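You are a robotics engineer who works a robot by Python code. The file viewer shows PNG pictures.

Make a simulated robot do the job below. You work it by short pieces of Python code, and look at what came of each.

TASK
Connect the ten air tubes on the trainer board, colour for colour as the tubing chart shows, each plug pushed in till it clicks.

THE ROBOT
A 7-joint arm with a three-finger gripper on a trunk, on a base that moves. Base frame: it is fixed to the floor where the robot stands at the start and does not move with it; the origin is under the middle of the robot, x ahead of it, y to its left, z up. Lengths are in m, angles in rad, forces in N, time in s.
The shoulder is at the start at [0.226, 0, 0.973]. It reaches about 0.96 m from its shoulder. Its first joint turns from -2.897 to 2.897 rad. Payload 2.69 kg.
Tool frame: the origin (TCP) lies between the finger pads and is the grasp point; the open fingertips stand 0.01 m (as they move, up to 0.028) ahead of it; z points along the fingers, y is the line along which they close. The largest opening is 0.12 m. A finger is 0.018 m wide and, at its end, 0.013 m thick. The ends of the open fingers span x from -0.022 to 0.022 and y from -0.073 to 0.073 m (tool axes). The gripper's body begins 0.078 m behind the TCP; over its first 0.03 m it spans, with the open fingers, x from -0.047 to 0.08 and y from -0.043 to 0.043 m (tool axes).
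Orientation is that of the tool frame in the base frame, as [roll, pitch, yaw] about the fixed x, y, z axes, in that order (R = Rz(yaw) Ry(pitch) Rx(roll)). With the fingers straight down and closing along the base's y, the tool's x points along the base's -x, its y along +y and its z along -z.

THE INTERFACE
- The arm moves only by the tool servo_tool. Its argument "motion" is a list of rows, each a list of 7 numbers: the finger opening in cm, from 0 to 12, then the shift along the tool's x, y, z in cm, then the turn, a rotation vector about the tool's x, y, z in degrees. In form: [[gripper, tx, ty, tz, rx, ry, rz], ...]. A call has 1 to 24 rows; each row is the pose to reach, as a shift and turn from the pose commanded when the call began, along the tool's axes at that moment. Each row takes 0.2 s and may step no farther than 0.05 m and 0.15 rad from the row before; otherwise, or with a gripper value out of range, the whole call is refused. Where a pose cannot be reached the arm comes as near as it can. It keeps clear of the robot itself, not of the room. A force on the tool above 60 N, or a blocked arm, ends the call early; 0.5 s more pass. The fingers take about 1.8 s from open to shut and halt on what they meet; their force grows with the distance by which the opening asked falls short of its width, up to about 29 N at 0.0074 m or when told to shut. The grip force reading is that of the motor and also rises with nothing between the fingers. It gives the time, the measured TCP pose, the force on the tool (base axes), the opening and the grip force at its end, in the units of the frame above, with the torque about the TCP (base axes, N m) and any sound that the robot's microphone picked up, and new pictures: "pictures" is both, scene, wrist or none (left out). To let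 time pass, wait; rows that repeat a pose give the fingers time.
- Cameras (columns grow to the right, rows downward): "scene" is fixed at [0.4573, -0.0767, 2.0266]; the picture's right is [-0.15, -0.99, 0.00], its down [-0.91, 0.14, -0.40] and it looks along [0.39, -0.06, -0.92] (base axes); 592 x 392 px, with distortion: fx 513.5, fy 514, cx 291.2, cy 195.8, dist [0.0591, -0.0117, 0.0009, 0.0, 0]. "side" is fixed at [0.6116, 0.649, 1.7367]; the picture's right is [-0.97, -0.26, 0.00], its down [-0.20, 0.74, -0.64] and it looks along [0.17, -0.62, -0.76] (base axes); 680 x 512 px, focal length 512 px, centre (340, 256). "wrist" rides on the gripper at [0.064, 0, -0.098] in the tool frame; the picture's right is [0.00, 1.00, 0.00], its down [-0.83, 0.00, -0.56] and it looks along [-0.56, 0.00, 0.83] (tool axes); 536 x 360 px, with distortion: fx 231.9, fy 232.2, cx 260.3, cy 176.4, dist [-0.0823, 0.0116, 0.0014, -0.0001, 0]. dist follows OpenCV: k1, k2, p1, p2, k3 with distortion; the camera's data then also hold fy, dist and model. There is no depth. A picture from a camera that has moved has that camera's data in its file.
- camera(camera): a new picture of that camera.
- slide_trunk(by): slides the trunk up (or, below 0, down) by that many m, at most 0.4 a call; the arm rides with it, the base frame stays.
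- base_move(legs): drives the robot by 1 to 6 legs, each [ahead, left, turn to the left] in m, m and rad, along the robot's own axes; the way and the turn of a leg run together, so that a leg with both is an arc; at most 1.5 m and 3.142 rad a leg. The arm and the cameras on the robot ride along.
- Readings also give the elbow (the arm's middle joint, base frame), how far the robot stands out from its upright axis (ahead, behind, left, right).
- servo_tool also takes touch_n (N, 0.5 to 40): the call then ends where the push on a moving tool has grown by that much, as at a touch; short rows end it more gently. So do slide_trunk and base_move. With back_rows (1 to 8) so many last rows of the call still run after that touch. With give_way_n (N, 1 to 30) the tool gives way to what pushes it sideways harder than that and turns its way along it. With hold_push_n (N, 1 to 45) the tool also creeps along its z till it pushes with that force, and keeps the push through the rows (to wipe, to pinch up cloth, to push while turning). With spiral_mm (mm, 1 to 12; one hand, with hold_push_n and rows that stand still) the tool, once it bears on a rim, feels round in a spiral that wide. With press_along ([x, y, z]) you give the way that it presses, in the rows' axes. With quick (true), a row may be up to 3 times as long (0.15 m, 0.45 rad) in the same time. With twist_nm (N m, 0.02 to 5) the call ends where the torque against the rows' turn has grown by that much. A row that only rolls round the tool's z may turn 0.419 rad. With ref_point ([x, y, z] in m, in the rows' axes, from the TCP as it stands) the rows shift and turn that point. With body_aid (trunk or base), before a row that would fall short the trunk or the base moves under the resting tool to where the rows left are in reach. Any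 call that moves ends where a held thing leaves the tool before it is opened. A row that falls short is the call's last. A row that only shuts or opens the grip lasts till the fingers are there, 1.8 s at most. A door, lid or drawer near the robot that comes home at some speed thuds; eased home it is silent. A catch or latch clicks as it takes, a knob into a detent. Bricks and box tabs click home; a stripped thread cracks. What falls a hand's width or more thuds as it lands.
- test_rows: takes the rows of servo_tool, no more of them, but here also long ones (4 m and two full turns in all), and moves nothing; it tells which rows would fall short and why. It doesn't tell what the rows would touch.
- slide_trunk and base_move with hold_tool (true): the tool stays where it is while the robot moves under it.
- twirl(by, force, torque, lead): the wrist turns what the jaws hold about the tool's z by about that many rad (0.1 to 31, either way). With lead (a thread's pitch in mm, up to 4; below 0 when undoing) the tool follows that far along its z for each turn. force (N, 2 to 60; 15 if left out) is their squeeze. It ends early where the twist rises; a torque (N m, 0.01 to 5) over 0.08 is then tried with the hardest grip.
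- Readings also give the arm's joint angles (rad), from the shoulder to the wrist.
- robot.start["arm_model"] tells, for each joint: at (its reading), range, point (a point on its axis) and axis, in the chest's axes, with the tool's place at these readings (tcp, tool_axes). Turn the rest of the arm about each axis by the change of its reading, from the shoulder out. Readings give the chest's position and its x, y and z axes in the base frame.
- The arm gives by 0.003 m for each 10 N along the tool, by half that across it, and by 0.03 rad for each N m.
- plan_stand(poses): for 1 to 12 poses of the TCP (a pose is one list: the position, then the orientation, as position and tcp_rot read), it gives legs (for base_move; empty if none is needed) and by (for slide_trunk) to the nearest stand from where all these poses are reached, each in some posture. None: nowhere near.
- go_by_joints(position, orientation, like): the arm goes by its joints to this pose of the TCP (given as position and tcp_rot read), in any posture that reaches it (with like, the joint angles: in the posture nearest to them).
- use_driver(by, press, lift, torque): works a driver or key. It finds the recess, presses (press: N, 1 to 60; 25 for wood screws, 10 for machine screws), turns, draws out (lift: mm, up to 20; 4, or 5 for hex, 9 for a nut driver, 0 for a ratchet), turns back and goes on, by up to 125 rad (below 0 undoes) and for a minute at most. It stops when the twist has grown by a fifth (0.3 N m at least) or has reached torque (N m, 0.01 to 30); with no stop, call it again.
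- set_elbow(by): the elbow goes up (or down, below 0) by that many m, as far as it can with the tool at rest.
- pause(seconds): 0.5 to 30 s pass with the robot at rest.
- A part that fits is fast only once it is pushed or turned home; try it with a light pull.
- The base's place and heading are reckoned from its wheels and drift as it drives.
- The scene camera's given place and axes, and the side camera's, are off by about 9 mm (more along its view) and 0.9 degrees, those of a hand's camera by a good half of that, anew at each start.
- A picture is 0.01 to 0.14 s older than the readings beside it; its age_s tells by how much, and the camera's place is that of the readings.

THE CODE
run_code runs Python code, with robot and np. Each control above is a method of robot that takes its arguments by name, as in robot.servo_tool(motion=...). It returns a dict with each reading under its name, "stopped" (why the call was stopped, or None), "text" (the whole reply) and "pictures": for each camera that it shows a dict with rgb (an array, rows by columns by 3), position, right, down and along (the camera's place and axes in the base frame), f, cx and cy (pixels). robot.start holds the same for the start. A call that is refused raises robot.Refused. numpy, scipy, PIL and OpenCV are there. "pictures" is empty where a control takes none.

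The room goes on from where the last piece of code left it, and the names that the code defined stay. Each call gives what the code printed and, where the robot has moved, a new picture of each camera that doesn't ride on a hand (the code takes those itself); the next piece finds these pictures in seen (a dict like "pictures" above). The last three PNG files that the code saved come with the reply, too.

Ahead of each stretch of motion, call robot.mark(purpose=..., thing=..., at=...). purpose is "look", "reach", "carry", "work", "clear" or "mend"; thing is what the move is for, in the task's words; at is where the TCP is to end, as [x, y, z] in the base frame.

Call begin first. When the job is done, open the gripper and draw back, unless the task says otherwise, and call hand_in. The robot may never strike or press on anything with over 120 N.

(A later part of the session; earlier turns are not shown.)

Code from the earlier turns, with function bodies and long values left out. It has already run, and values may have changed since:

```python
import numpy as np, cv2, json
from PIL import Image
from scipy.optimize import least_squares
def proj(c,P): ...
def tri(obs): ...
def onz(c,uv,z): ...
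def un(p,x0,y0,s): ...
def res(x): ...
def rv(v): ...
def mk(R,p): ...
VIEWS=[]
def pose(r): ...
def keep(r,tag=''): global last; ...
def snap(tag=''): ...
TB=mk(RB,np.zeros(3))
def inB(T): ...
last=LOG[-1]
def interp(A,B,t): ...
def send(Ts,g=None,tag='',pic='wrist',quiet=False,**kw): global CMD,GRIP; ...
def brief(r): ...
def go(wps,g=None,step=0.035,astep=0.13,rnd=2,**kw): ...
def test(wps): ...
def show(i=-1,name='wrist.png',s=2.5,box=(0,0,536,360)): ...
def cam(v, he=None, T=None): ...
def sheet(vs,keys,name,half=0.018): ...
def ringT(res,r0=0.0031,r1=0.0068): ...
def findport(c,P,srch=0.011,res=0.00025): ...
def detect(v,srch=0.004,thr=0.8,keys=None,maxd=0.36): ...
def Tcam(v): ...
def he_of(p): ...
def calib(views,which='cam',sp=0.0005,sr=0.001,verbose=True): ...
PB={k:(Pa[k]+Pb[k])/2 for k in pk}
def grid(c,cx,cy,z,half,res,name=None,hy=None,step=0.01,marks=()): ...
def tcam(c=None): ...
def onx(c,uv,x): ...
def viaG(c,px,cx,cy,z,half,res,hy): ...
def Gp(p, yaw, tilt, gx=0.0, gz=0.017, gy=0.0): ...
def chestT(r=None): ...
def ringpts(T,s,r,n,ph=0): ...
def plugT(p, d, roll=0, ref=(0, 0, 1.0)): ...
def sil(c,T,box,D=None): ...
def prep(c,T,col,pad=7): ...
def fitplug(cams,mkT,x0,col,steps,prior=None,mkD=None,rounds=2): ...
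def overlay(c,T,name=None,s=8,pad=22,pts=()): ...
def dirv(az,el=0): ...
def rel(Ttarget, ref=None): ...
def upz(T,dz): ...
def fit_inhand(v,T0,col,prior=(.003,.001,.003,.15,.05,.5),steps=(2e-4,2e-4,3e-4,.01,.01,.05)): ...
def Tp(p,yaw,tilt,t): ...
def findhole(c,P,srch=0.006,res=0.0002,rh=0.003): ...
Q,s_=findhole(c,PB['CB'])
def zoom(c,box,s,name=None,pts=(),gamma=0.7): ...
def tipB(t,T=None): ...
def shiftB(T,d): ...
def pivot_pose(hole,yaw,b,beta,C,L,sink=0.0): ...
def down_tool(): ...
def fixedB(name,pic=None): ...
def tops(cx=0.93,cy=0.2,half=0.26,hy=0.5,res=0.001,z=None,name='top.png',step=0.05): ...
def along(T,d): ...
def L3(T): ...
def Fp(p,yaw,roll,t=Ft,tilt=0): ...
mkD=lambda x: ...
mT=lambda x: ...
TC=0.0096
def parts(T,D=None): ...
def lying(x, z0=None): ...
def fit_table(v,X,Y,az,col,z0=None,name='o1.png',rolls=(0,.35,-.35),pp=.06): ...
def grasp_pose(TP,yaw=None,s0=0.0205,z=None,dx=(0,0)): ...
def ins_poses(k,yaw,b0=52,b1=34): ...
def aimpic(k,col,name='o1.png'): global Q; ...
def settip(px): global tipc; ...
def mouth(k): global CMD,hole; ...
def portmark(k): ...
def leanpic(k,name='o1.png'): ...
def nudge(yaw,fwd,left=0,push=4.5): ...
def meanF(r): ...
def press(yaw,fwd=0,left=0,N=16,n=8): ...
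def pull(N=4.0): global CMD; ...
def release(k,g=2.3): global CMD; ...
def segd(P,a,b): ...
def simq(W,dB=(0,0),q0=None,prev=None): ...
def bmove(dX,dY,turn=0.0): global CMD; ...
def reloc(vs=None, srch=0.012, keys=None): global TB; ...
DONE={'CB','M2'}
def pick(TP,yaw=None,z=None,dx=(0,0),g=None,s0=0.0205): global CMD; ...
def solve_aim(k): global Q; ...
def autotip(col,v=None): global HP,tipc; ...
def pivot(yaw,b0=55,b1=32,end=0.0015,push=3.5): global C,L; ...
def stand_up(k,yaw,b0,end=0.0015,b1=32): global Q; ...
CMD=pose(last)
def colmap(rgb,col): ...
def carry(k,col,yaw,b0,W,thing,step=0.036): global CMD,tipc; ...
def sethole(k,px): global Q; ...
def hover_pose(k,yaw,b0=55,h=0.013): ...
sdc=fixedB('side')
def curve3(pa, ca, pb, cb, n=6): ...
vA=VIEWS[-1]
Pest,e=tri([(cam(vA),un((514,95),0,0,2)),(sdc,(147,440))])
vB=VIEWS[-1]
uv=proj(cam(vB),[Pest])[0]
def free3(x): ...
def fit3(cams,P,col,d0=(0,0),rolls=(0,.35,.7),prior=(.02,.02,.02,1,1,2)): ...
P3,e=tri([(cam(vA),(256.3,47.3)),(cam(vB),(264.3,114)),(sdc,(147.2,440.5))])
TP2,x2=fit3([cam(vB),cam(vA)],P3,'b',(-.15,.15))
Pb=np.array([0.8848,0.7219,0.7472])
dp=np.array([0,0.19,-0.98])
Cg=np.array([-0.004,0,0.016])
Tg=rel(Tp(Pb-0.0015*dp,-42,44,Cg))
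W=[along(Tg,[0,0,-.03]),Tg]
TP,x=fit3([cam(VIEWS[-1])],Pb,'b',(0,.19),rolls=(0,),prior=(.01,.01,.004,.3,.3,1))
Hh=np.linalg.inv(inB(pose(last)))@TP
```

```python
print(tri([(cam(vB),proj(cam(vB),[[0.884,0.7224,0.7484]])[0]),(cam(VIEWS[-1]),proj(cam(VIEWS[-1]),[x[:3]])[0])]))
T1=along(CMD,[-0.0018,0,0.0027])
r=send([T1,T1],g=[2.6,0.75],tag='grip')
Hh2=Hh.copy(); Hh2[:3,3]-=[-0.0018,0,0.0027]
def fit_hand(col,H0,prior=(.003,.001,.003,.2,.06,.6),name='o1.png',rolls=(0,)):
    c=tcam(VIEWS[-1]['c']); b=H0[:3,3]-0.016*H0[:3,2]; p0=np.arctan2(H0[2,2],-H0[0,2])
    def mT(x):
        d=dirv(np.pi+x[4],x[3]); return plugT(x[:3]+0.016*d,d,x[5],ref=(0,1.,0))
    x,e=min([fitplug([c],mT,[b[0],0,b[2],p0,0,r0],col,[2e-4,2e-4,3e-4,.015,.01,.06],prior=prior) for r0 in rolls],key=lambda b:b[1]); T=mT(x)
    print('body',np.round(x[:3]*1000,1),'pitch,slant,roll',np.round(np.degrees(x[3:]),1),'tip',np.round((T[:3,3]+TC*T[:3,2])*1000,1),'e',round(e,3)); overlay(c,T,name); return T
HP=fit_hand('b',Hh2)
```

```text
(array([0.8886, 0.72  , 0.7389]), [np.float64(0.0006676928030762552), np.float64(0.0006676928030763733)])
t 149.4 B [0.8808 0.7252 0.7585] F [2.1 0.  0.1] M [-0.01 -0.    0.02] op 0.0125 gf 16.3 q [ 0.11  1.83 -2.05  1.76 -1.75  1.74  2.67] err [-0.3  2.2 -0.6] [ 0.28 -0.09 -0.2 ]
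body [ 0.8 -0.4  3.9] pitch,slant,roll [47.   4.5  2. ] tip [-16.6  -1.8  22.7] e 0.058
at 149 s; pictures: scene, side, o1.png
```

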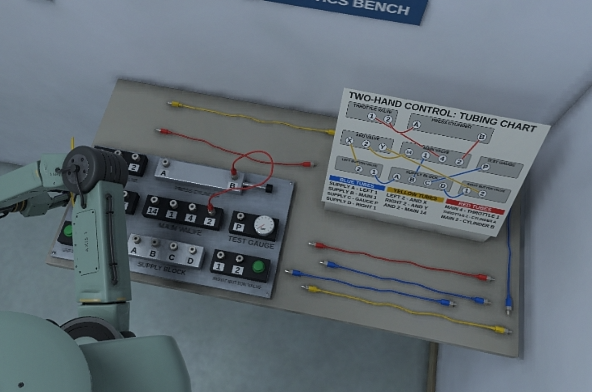

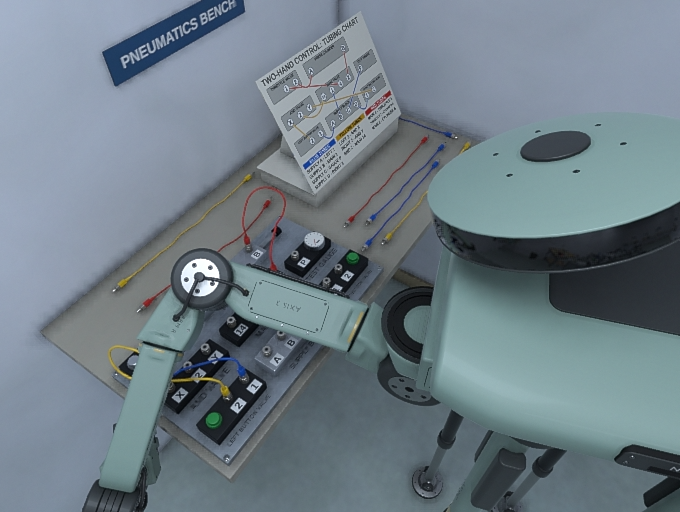

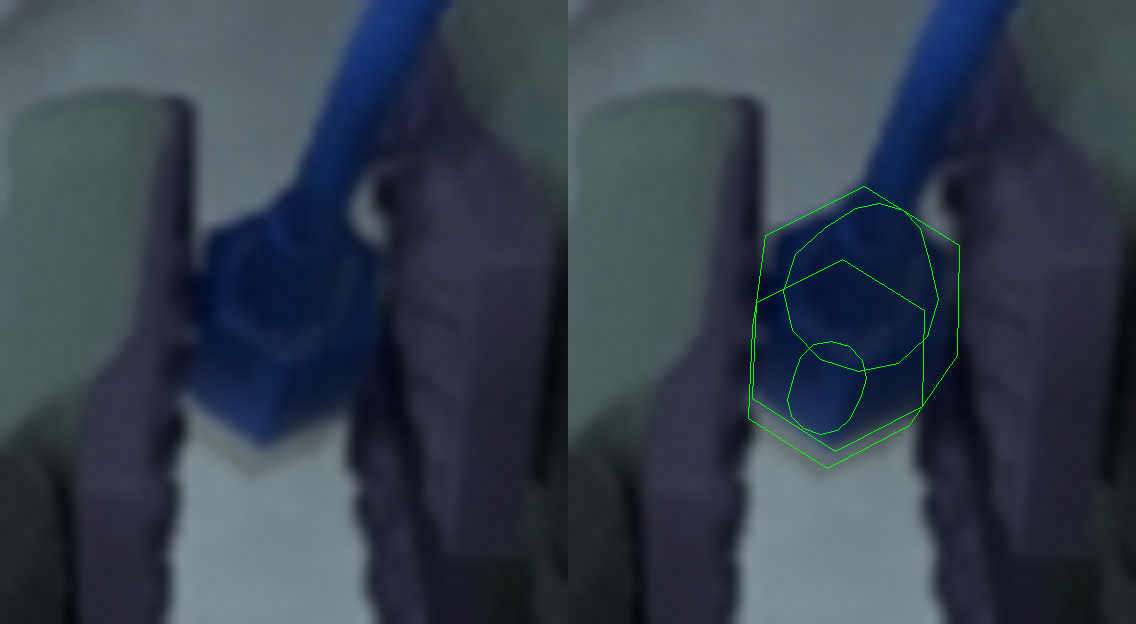

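```python
CMD=pose(last)
robot.mark(purpose='carry',thing='blue tube to supply A',at=L3(Gp(PB['SA']+[0,0,.02],140,35)))
W=[Gp([.885,.735,.80],-38,38),Gp([.895,.755,.885],-10,15),Gp([.92,.755,.905],50,0),Gp([.955,.735,.905],105,0),Gp([.992,.69,.905],135,0)]
simq(W); test(W)
r=go(W,step=0.03,astep=0.135,tag='round'); show(name='w1.png',s=2)
```

```text
[ 0.2   1.88 -1.89  1.8  -1.7   1.75  2.54] 0.0 elbow [0.82 0.49 1.12] wrist [0.76 0.83 1.  ] chart gap 0.401
[ 0.47  1.85 -1.52  1.78 -1.54  1.63  1.83] 0.0 elbow [0.83 0.4  1.12] wrist [0.83 0.77 1.13] chart gap 0.32
[ 0.46  1.84 -1.5   1.52 -1.31  1.66  0.54] 0.0 elbow [0.83 0.41 1.12] wrist [0.92 0.75 1.16] chart gap 0.309
[ 0.49  1.84 -1.52  1.44 -1.31  1.66 -0.52] 0.0 elbow [0.83 0.4  1.12] wrist [0.96 0.74 1.16] chart gap 0.313
[ 0.57  1.84 -1.53  1.4  -1.31  1.66 -1.16] 0.0 elbow [0.83 0.37 1.12] wrist [0.99 0.69 1.16] chart gap 0.291
every row is in reach
t 155.4 B [0.9934 0.6912 0.9217] F [-0.1 -0.  -0.3] M [ 0.    0.   -0.04] op 0.0125 gf 16.0 q [ 0.55  1.74 -1.42  1.4  -1.42  1.75 -1.14] err [-0.2  1.8  0.3] [-0.09  0.17  0.36]
at 155 s; pictures: scene, side, w1.png
```

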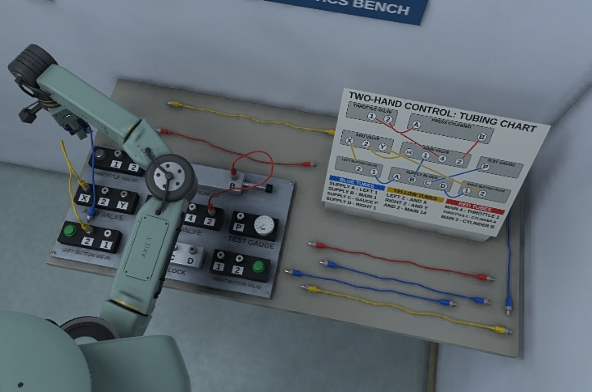

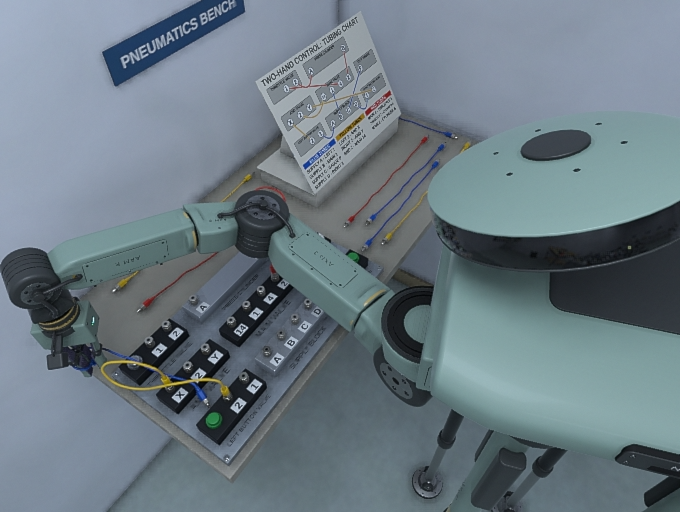

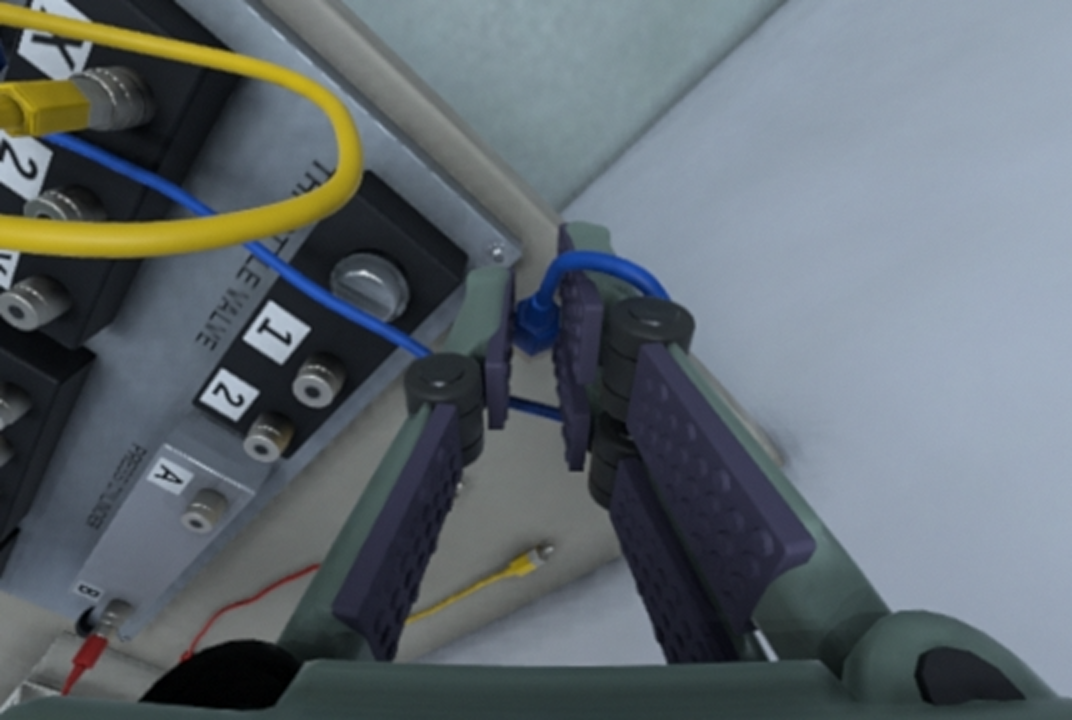

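```python
print(last['text'])
DONE.discard('L1')
sdc=fixedB('side'); scc=fixedB('scene')
zoom(sdc,(60,320,270,450),6,'o1.png'); zoom(scc,(50,100,160,260),7,'o2.png')
print(tri([(scc,(92,213)),(sdc,(202,395))]))
```

```text
clock: 155.4
position: [1.1651, 0.3291, 0.9217]
tcp_rot: [3.14, -0.003, 2.01]
ft_force: [-0.1, 0.0, -0.3]
wrist_torque: [0.0, 0.0, -0.04]
opening: 0.0125
finger_force: 16.0
joint angles: [0.553, 1.742, -1.417, 1.4, -1.424, 1.749, -1.138]
elbow: [0.912, 0.0805, 1.0897]
joints allow a turn about the tool's z of: [4.189, -1.745]
trunk travel left (down, up): [-0.598, 0.015]
robot x, y, heading: [0.362, 0.2348, 0.004]
stands out: [0.851, 0.306, 0.306, 0.306]
chest position: [0.4917, 0.2364, 1.0222]
chest axes: [[1.0, 0.0007, -0.0001], [-0.0007, 1.0, 0.0001], [0.0001, -0.0001, 1.0]]
(array([0.809 , 0.6141, 0.8557]), [np.float64(0.0014555960568027276), np.float64(0.001455596056802957)])
at 155 s; pictures: o1.png, o2.png
```

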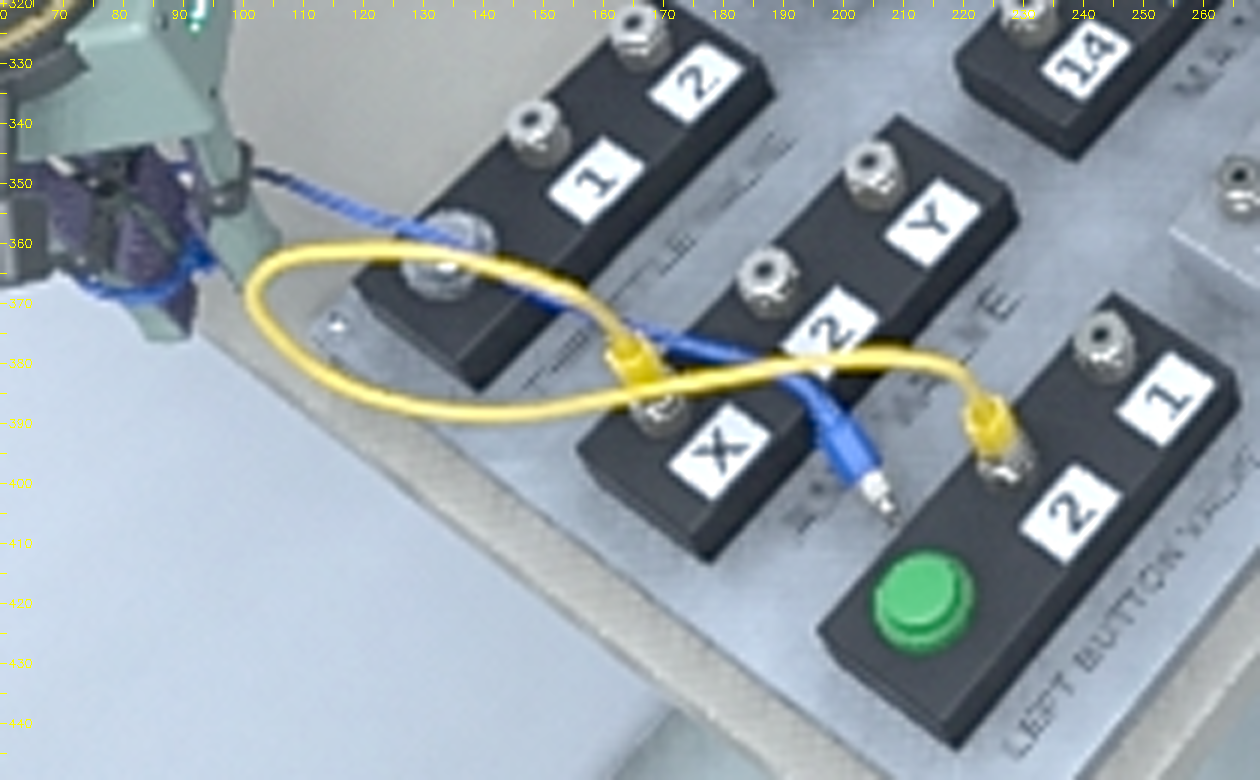

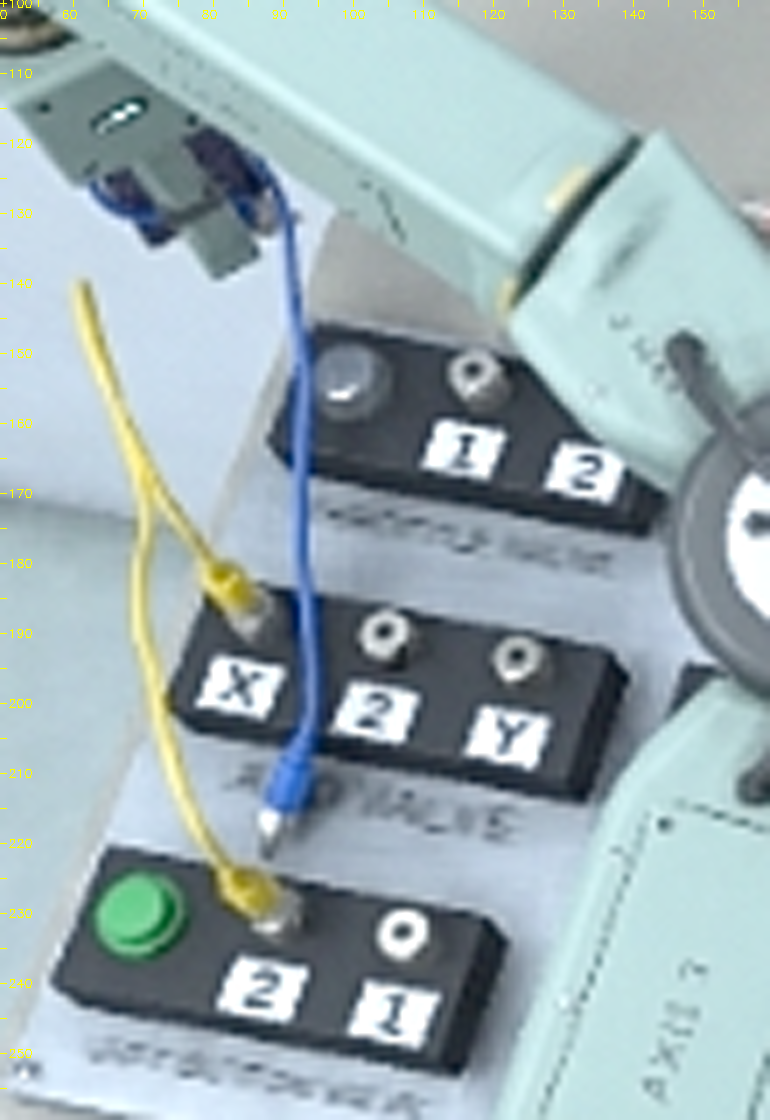

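```python
robot.mark(purpose='mend',thing='blue tube pulled out of left button valve 1',at=L3(Gp([.92,.58,1.17],-12,42)))
W=[Gp([1.012,.645,.93],85,0),Gp([1.0,.60,1.0],35,10),Gp([.95,.585,1.09],0,28),Gp([.92,.58,1.17],-12,42)]
simq(W); test(W)
r=go(W,step=0.028,astep=0.135,tag='dangle'); show(name='w1.png',s=2)
```

```text
[ 0.65  1.88 -1.51  1.39 -1.28  1.68 -0.38] 0.0 elbow [0.82 0.34 1.13] wrist [1.01 0.65 1.18] chart gap 0.279
[ 0.86  1.9  -1.3   1.59 -1.32  1.68  0.53] 0.0 elbow [0.79 0.27 1.15] wrist [0.96 0.57 1.25] chart gap 0.256
[ 0.96  2.   -1.07  1.87 -1.48  1.78  1.32] 0.0 elbow [0.76 0.25 1.19] wrist [0.83 0.58 1.31] chart gap 0.258
[ 0.93  2.15 -0.97  1.9  -1.57  1.93  1.56] 0.0 elbow [0.74 0.27 1.24] wrist [0.75 0.61 1.36] chart gap 0.297
every row is in reach
t 160.3 B [0.9081 0.5827 1.1845] F [ 0.3  1.2 -0.2] M [-0.01  0.01  0.  ] op 0.0125 gf 16.2 q [ 0.93  2.16 -0.97  1.88 -1.56  1.93  1.56] err [ 0.6 -0.2 -1.9] [ 0.03 -0.23  0.07]
at 161 s; pictures: scene, side, w1.png
```

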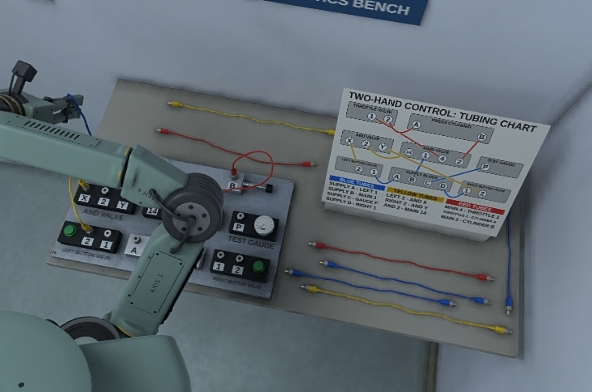

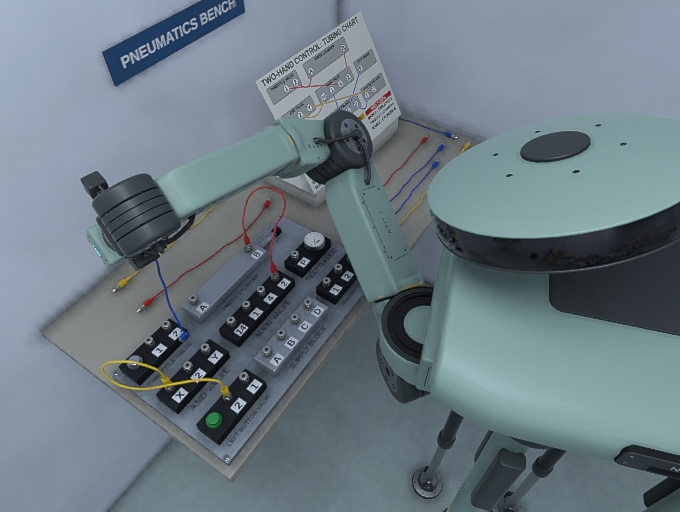

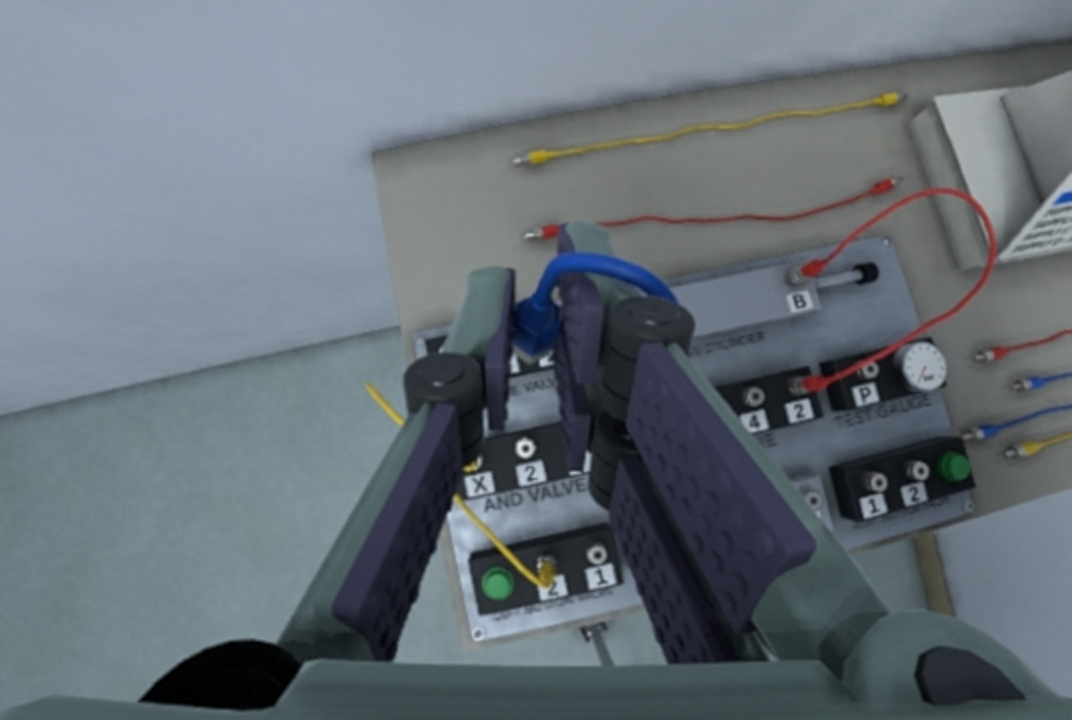

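```python
CMD=pose(last)
W=[Gp([.98,.585,1.195],-12,42),Gp([1.065,.60,1.18],-12,42)]
test(W)
r=go(W,step=0.025,tag='dangle')
bmove(-0.003,-0.16); keep(robot.pause(seconds=1.0)); snap('stand'); reloc(); show(name='w1.png',s=2)
```

```text
every row is in reach
t 167.0 B [1.0548 0.6034 1.1908] F [-0.4  0.1  0. ] M [ 0.03  0.   -0.01] op 0.0125 gf 16.4 q [ 0.71  2.09 -1.18  1.45 -1.82  1.82  1.25] err [-0.7 -1.2  1.8] [-0.38  0.28 -0.06]
t 169.7 B [1.0509 0.4405 1.192 ] F [-0.3  0.3 -0.6] M [ 0.03 -0.01  0.01] op 0.0125 gf 15.7 q [ 0.71  2.09 -1.18  1.45 -1.82  1.82  1.25] err [-0.  0. -0.] [-0.  0.  0.]
[0.3073, 0.0864, -0.001] shoulder [0.48   0.2501 1.0197]
code44:14: RuntimeWarning: Mean of empty slice.
  A=np.array(A);Bq=np.array(Bq); m=A.mean(0)
numpy/_core/_methods.py:144: RuntimeWarning: invalid value encountered in scalar divide
  ret = ret.dtype.type(ret / rcount)
Traceback (most recent call last):
  File "code71", line 6, in <module>
    bmove(-0.003,-0.16); keep(robot.pause(seconds=1.0)); snap('stand'); reloc(); show(name='w1.png',s=2)
                                                                        ~~~~~^^
  File "code44", line 16, in reloc
    s=least_squares(rs,np.zeros(4),loss='soft_l1'); x=s.x; R=rv([0,0,x[2]])
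  File "code44", line 15, in rs
    def rs(x): return np.r_[(((A-m)@rv([0,0,x[2]])[:2,:2].T*(1+x[3])+m+x[:2]-Bq)/0.0004).ravel(),x[2]/0.01,x[3]/0.01]
                              ~~~~~^~~~~~~~~~~~~~~~~~~~~~~~
ValueError: matmul: Input operand 1 has a mismatch in its core dimension 0, with gufunc signature (n?,k),(k,m?)->(n?,m?) (size 2 is different from 0)
at 173 s; pictures: scene, side
```

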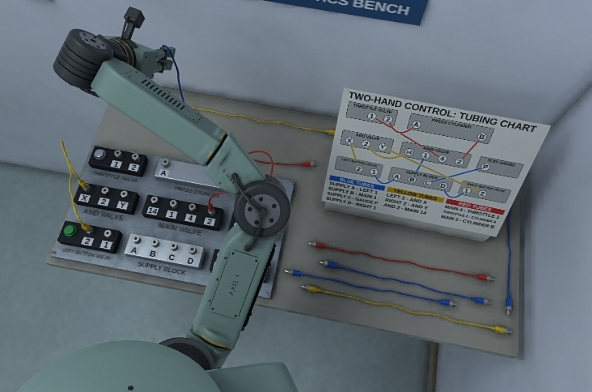

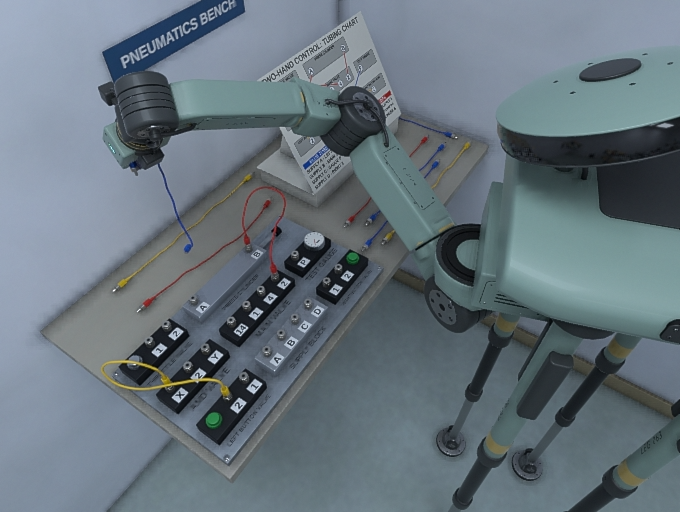

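```python
show(name='w1.png',s=2)
sdc=fixedB('side'); scc=fixedB('scene')
zoom(sdc,(140,150,220,270),7,'o1.png'); zoom(scc,(150,30,230,130),8,'o2.png')
for z in (0.89,0.91,0.93,0.95): print(onz(sdc,(188,247),z))
print(tri([(scc,(180,88)),(sdc,(178,218))]))
curve3([(175,62),(178,75),(181,90)],scc,[(160,167),(166,187),(177,214),(190,238),(187,249)],sdc)
```

```text
[1.0678 0.3815 0.89  ]
[1.0513 0.3917 0.91  ]
[1.0348 0.4018 0.93  ]
[1.0183 0.4119 0.95  ]
(array([1.0363, 0.4208, 1.0562]), [np.float64(0.028235851895629157), np.float64(0.02823585189562899)])
(175, 62) []
(178, 75) []
(181, 90) [[1.027, 0.409, 1.115]]
at 177 s; pictures: w1.png, o1.png, o2.png
```

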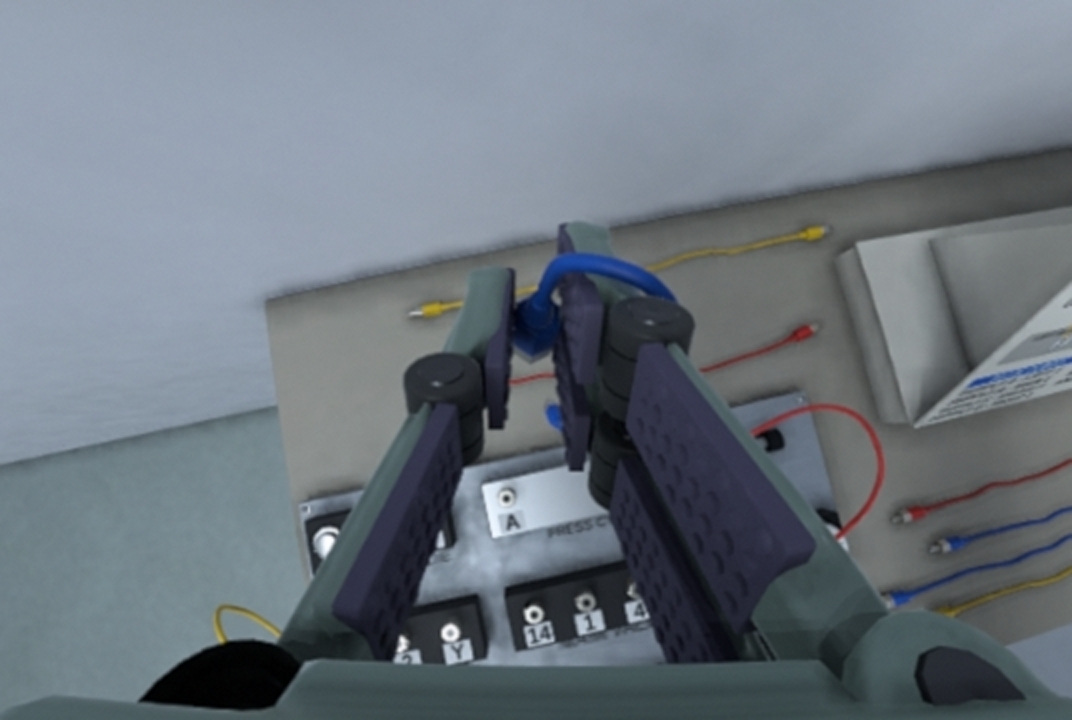

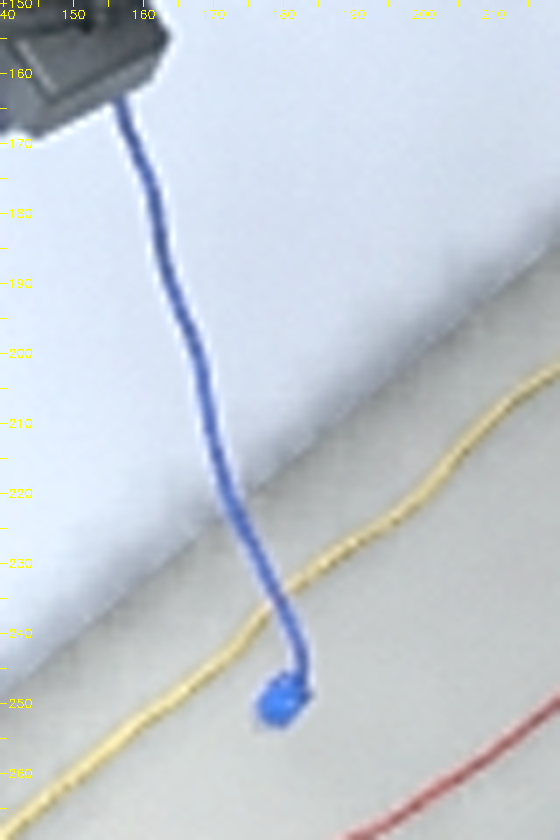

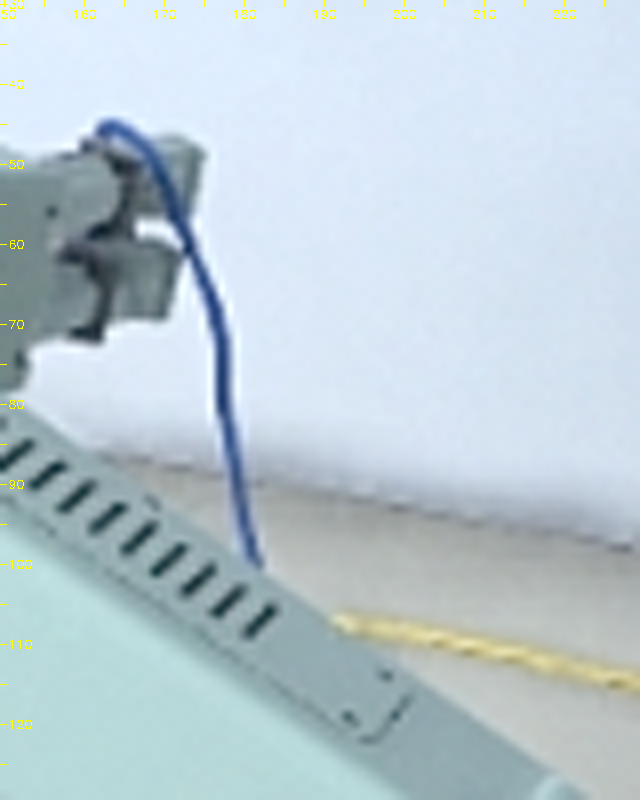

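```python
c1=snap('d'); sdc=fixedB('side')
def blob(c,col,box):
    x0,y0,x1,y1=box; m=cv2.GaussianBlur(colmap(c['rgb'][y0:y1,x0:x1],col),(0,0),2.0); i,j=np.unravel_index(m.argmax(),m.shape); return (x0+j,y0+i)
pa=blob(cam(VIEWS[-1]),'b',(255,195,300,225)); pb=blob(sdc,'b',(165,238,205,265)); Pd,e=tri([(cam(VIEWS[-1]),pa),(sdc,pb)]); print(pa,pb,Pd,e)
Gnow=tipB(np.array([0,0,.017])); print(Gnow)
CMD=pose(last)
dH=np.array([-np.cos(np.radians(40)),0,np.sin(np.radians(40))]); tipc=np.array([-0.007,-0.0005,0.019])+0.0256*dH
Th=Tp(PB['SA']+[0.008,-0.002,0.018],-15,45,tipc)
sh=np.clip(np.array([1.055,0.425])-Pd[:2],-.03,.03)
W=[Gp([Gnow[0]+sh[0],Gnow[1]+sh[1],1.10],-12,42),Gp([1.02,.455,1.06],-12,42),Gp([.94,.465,1.015],-13,43),Gp([.84,.478,.965],-15,45),Th]
test(W)
robot.mark(purpose='carry',thing='blue tube to supply A',at=L3(Th))
r=go(W,step=0.022,tag='hover'); show(name='w1.png',s=2); reloc()
tops(0.98,0.45,0.14,0.13,0.0004,step=0.02)
```

```text
(np.int64(277), np.int64(203)) (np.int64(189), np.int64(251)) [1.0352 0.4111 0.9211] [np.float64(0.007432014063751538), np.float64(0.007432014063751396)]
[1.062  0.4379 1.1793]
every row is in reach
t 186.7 B [0.7609 0.482  0.9447] F [0.3 0.4 0.6] M [-0.07 -0.01  0.01] op 0.0125 gf 16.0 q [ 0.49  2.   -1.4   2.44 -1.62  1.99  2.49] err [ 0.2  1.2 -0.1] [ 0.14 -0.14  0.01]
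reloc n 12 shift mm [ 0.7 -3.5] yaw deg -0.05 scale -0.0097 rms 0.25
at 187 s; pictures: scene, side, w1.png, top.png
```

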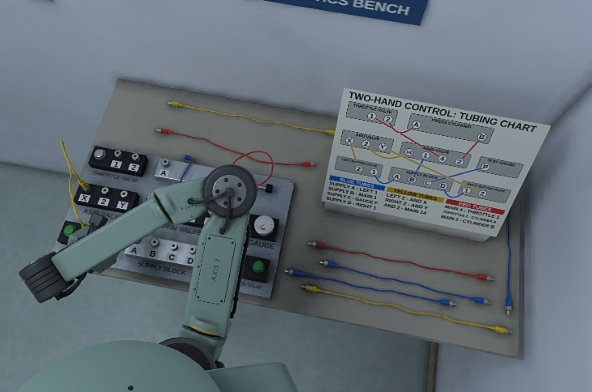

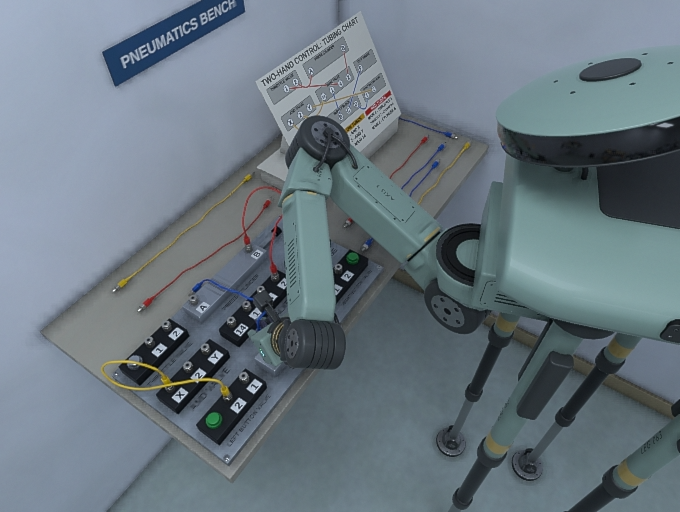

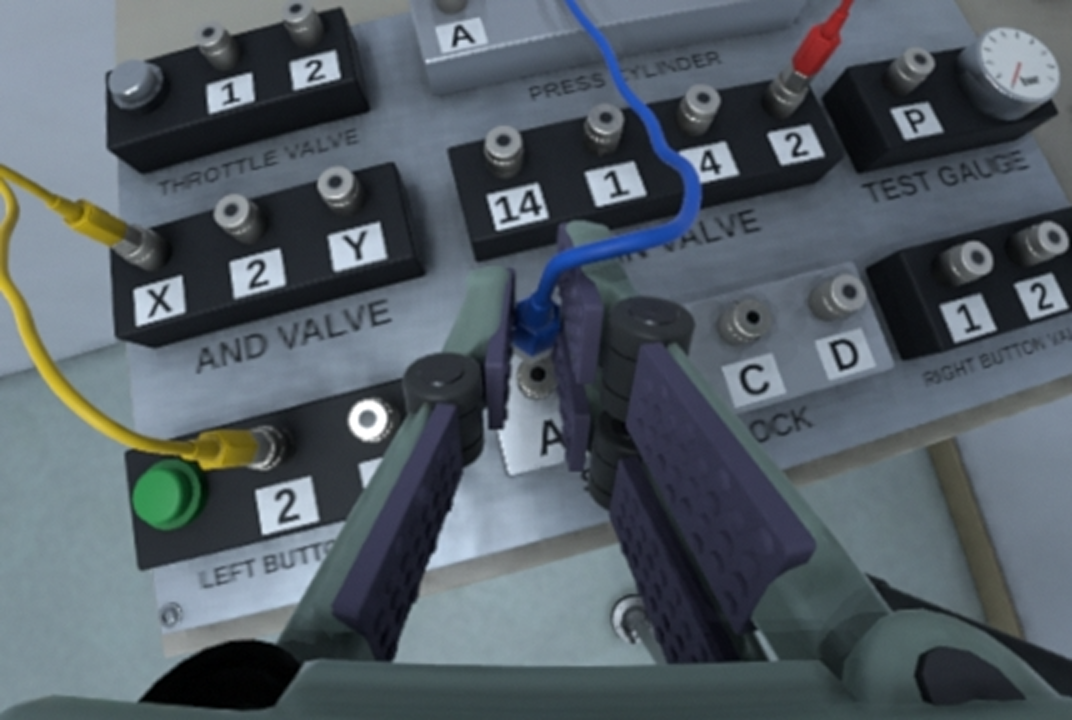

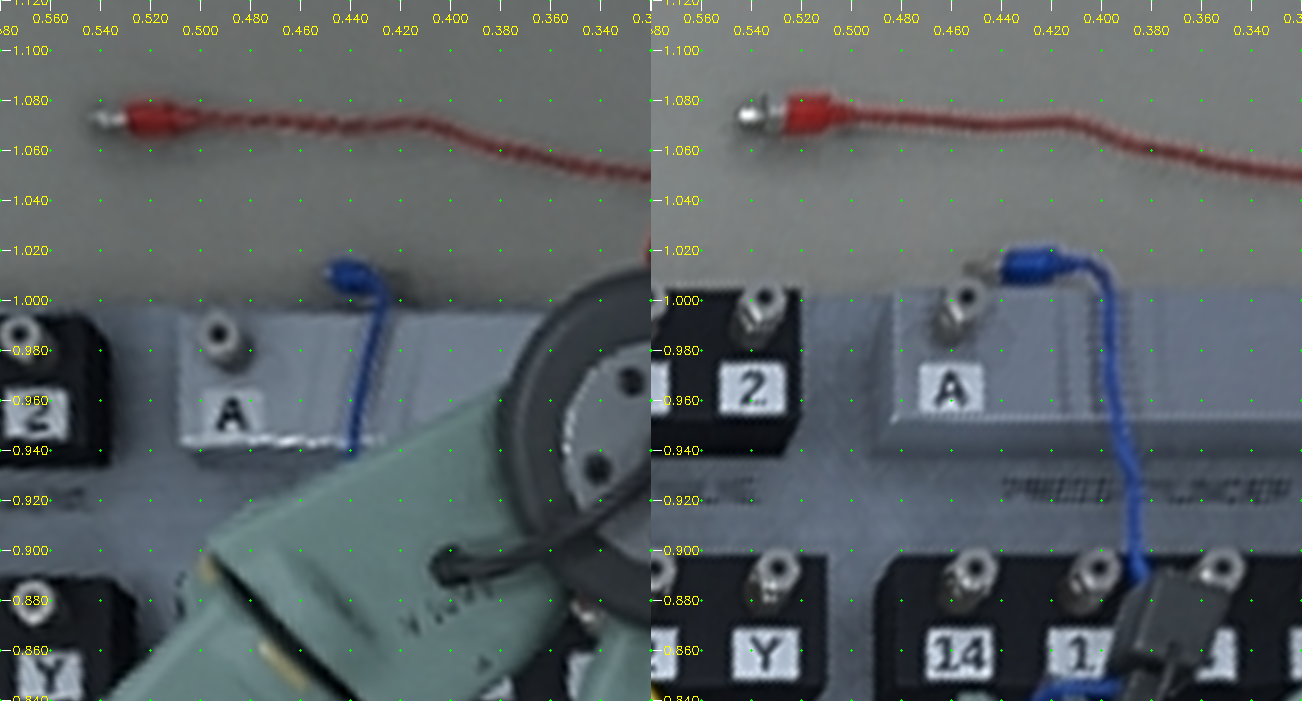

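```python
vg=[v for v in VIEWS if v['tag']=='grip'][-1]; vd=[v for v in VIEWS if v['tag']=='dangle'][-1]
Image.fromarray(np.hstack([zoom(v['c'],(248,138,290,205),11,gamma=.55) for v in (vg,vd,VIEWS[-1])])).save('o1.png')
```

```text
at 187 s; pictures: o1.png
```

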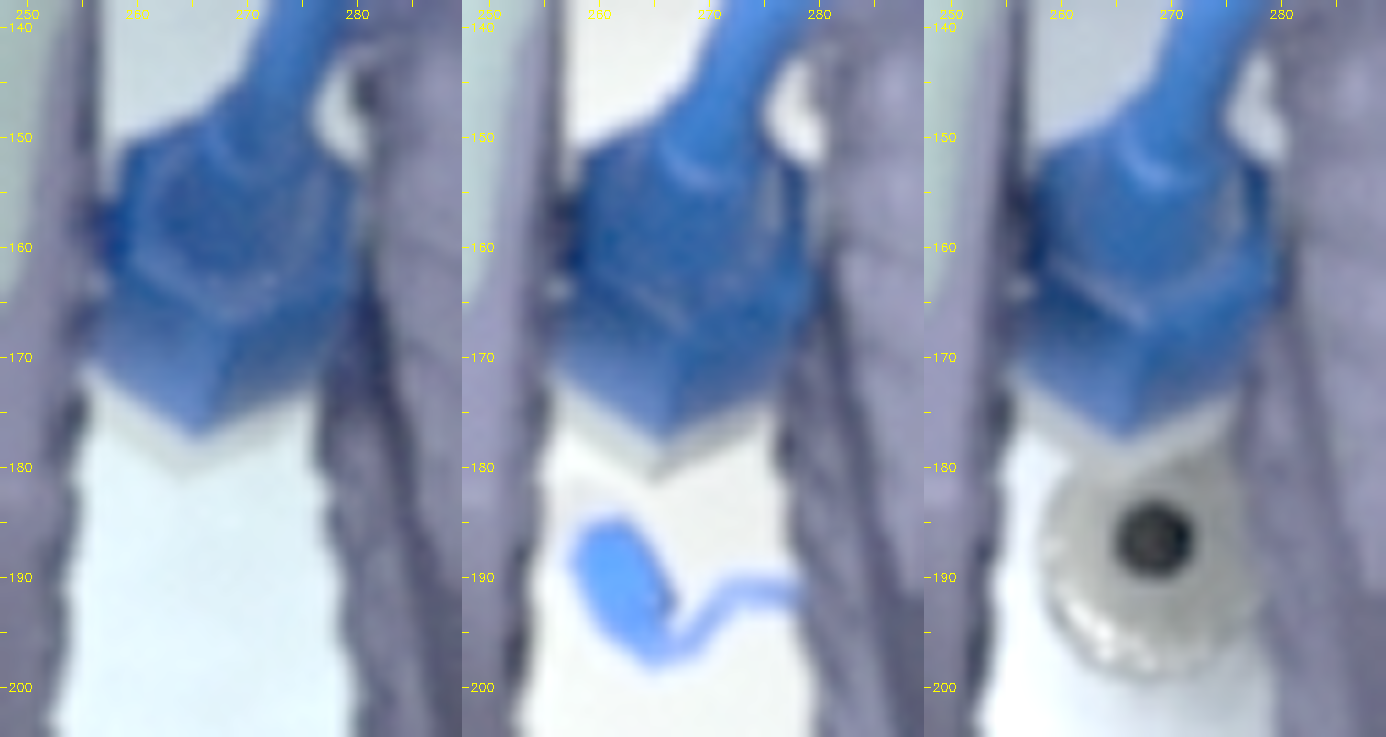

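```python
def hexpnp(pts,x0,R=0.0066):
    # pts: (s, angle in deg round the axis (0 = vertex towards the camera, 60 = right near, 120 = right far), pixel)
    c=tcam()
    def T_(x):
        d=dirv(np.pi+x[4],x[3]); y=np.array([0,1.,0])-d*d[1]; y/=np.linalg.norm(y); n=np.cross(y,d); n*=np.sign(-n[2]); return x[:3],d,n,y
    def P_(x):
        b,d,n,y=T_(x); return np.array([b+(0.016-s)*d+R*(np.cos(np.radians(a)+x[5])*n+np.sin(np.radians(a)+x[5])*y) for s,a,_ in pts])
    U=np.array([p[2] for p in pts])
    s=least_squares(lambda x:np.r_[((proj(c,P_(x))-U)/.4).ravel(),(x[2]-x0[2])/.002],x0,x_scale=[.001]*3+[.05]*3)
    b,d,n,y=T_(s.x); print('body',np.round(b*1000,1),'pitch,slant,roll',np.round(np.degrees(s.x[3:]),1),'rms',round(np.sqrt(np.mean(s.fun**2))*.4,2)); return b,d,s.x
b,dH,x=hexpnp([(.0245,0,(267.8,167)),(.0076,0,(265.7,177.5)),(0,0,(264.8,181.3)),(.0245,-60,(258,161.5)),(.0245,-120,(258.4,151)),(.0245,60,(279,162.5)),(.0245,120,(279,152.5)),(.0076,-60,(255.8,171)),(.0076,60,(276.3,172.5))],np.array([-.007,0,.019,.7,0,0]))
tipc=b+0.0256*dH; print('tip',tipc*1000,proj(tcam(),[tipc]))
detect(VIEWS[-1],0.006,0.85); sethole('SA',(268.5,186.5)); solve_aim('SA')
print('plug dir in board',inB(pose(last))[:3,:3]@dH)
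```

```text
body [-8.1 -0.1 19.5] pitch,slant,roll [38.2  3.8 -2.8] rms 0.48
tip [-28.1752  -1.4026  35.3533] [[264.3501 175.8775]]
hole [ 0.6 -0.6  0. ]
cam shift [-0.8  0.7  1.8] to go [ -5.2  -2.2 -19. ]
plug dir in board [-0.1011  0.082  -0.9915]
at 187 s; pictures: none, as the robot has not moved
```

```python
Q=Q+[0,0,0.002]
dz,F=mouth('SA')
zoom(VIEWS[-1]['c'],(240,120,296,215),9,'o1.png',pts=proj(tcam(),[tipc]))
c=portmark('SA'); print('port px',proj(c,[PB['SA']]),'tip px',proj(tcam(),[tipc]))
```

```text
mouth: stopped False tip over port top mm -5.9 F [ 0.2 -0.2  0.9] []
ports ['A2', 'AY', 'M14', 'M1', 'M4', 'L1', 'SC', 'SD', 'R1'] cam shift [-0.3  0.9  3. ]
port px [[263.743  174.8714]] tip px [[264.3501 175.8775]]
at 190 s; pictures: scene, side, o1.png
```

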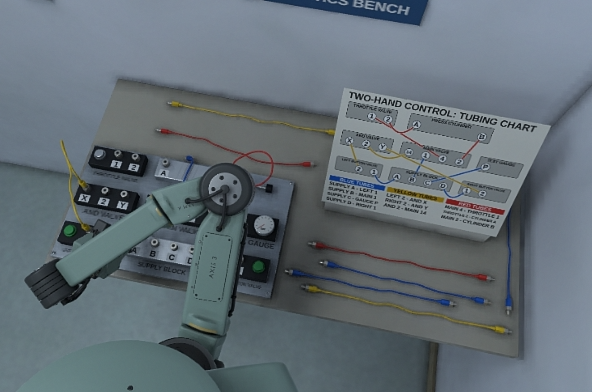

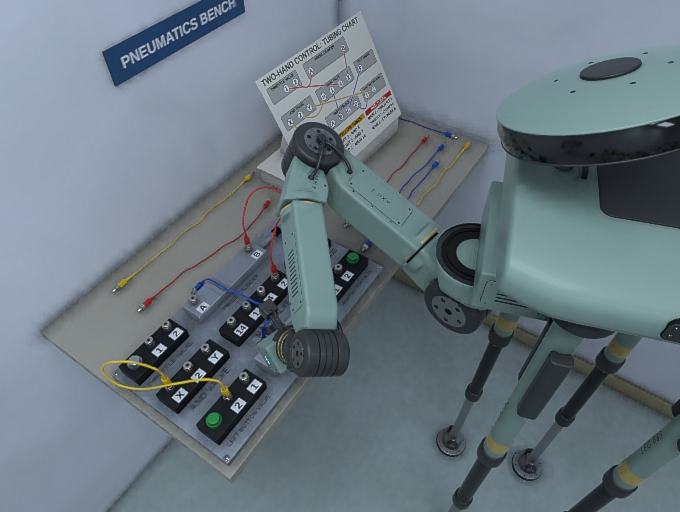

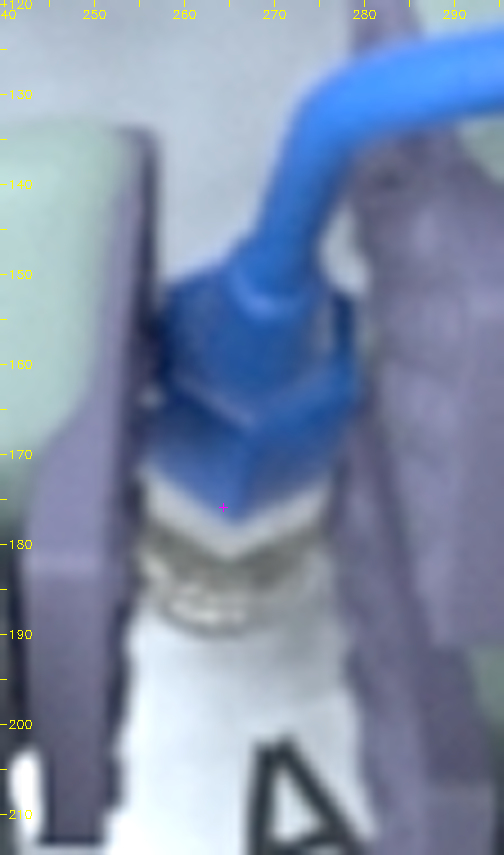

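```python
C=b-0.0025*dH; a=np.radians(-15); fw=np.array([np.cos(a),np.sin(a),0]); lf=np.array([-np.sin(a),np.cos(a),0])
piv=tipB(tipc,CMD)+[0,0,.003]
Rr=rv(fw*np.radians(-2.8)); print('dir after roll',Rr@inB(CMD)[:3,:3]@dH@lf)
T1=TB@mk(Rr,piv-Rr@piv)@inB(CMD)
Cp=tipB(C,T1); R2=rv(lf*np.radians(4)); T1=TB@mk(R2,Cp-R2@Cp)@inB(T1); T1=shiftB(T1,-0.003*fw)
print('tilt',np.degrees(np.arccos(-inB(T1)[2,2])))
r=send([interp(CMD,T1,t) for t in [.2,.5,.8,1,1,1,1]],hold_push_n=3.5,press_along=down_tool(),tag='pivot')
hole=piv-[0,0,.002]; leanpic('SA')
```

```text
dir after roll 0.002935545502887254
tilt 41.071112696019114
t 191.7 B [0.7528 0.4863 0.921 ] F [ 4.1 -1.7  2. ] M [-0.03 -0.25  0.02] op 0.0121 gf 16.5 q [ 0.47  1.96 -1.45  2.43 -1.61  1.98  2.49] err [0. 0. 0.] [0. 0. 0.]
   >> None | ['mean force: [3.79, -2.63, 2.59]']
ports ['A2', 'AY', 'M14', 'M1', 'M4', 'L1', 'SC', 'SD', 'R1'] cam shift [ 0.5 -0.1  2.1]
port px, upright top px [[264.5, 168.9], [268.8, 157.8]]
at 192 s; pictures: scene, side, o1.png
```

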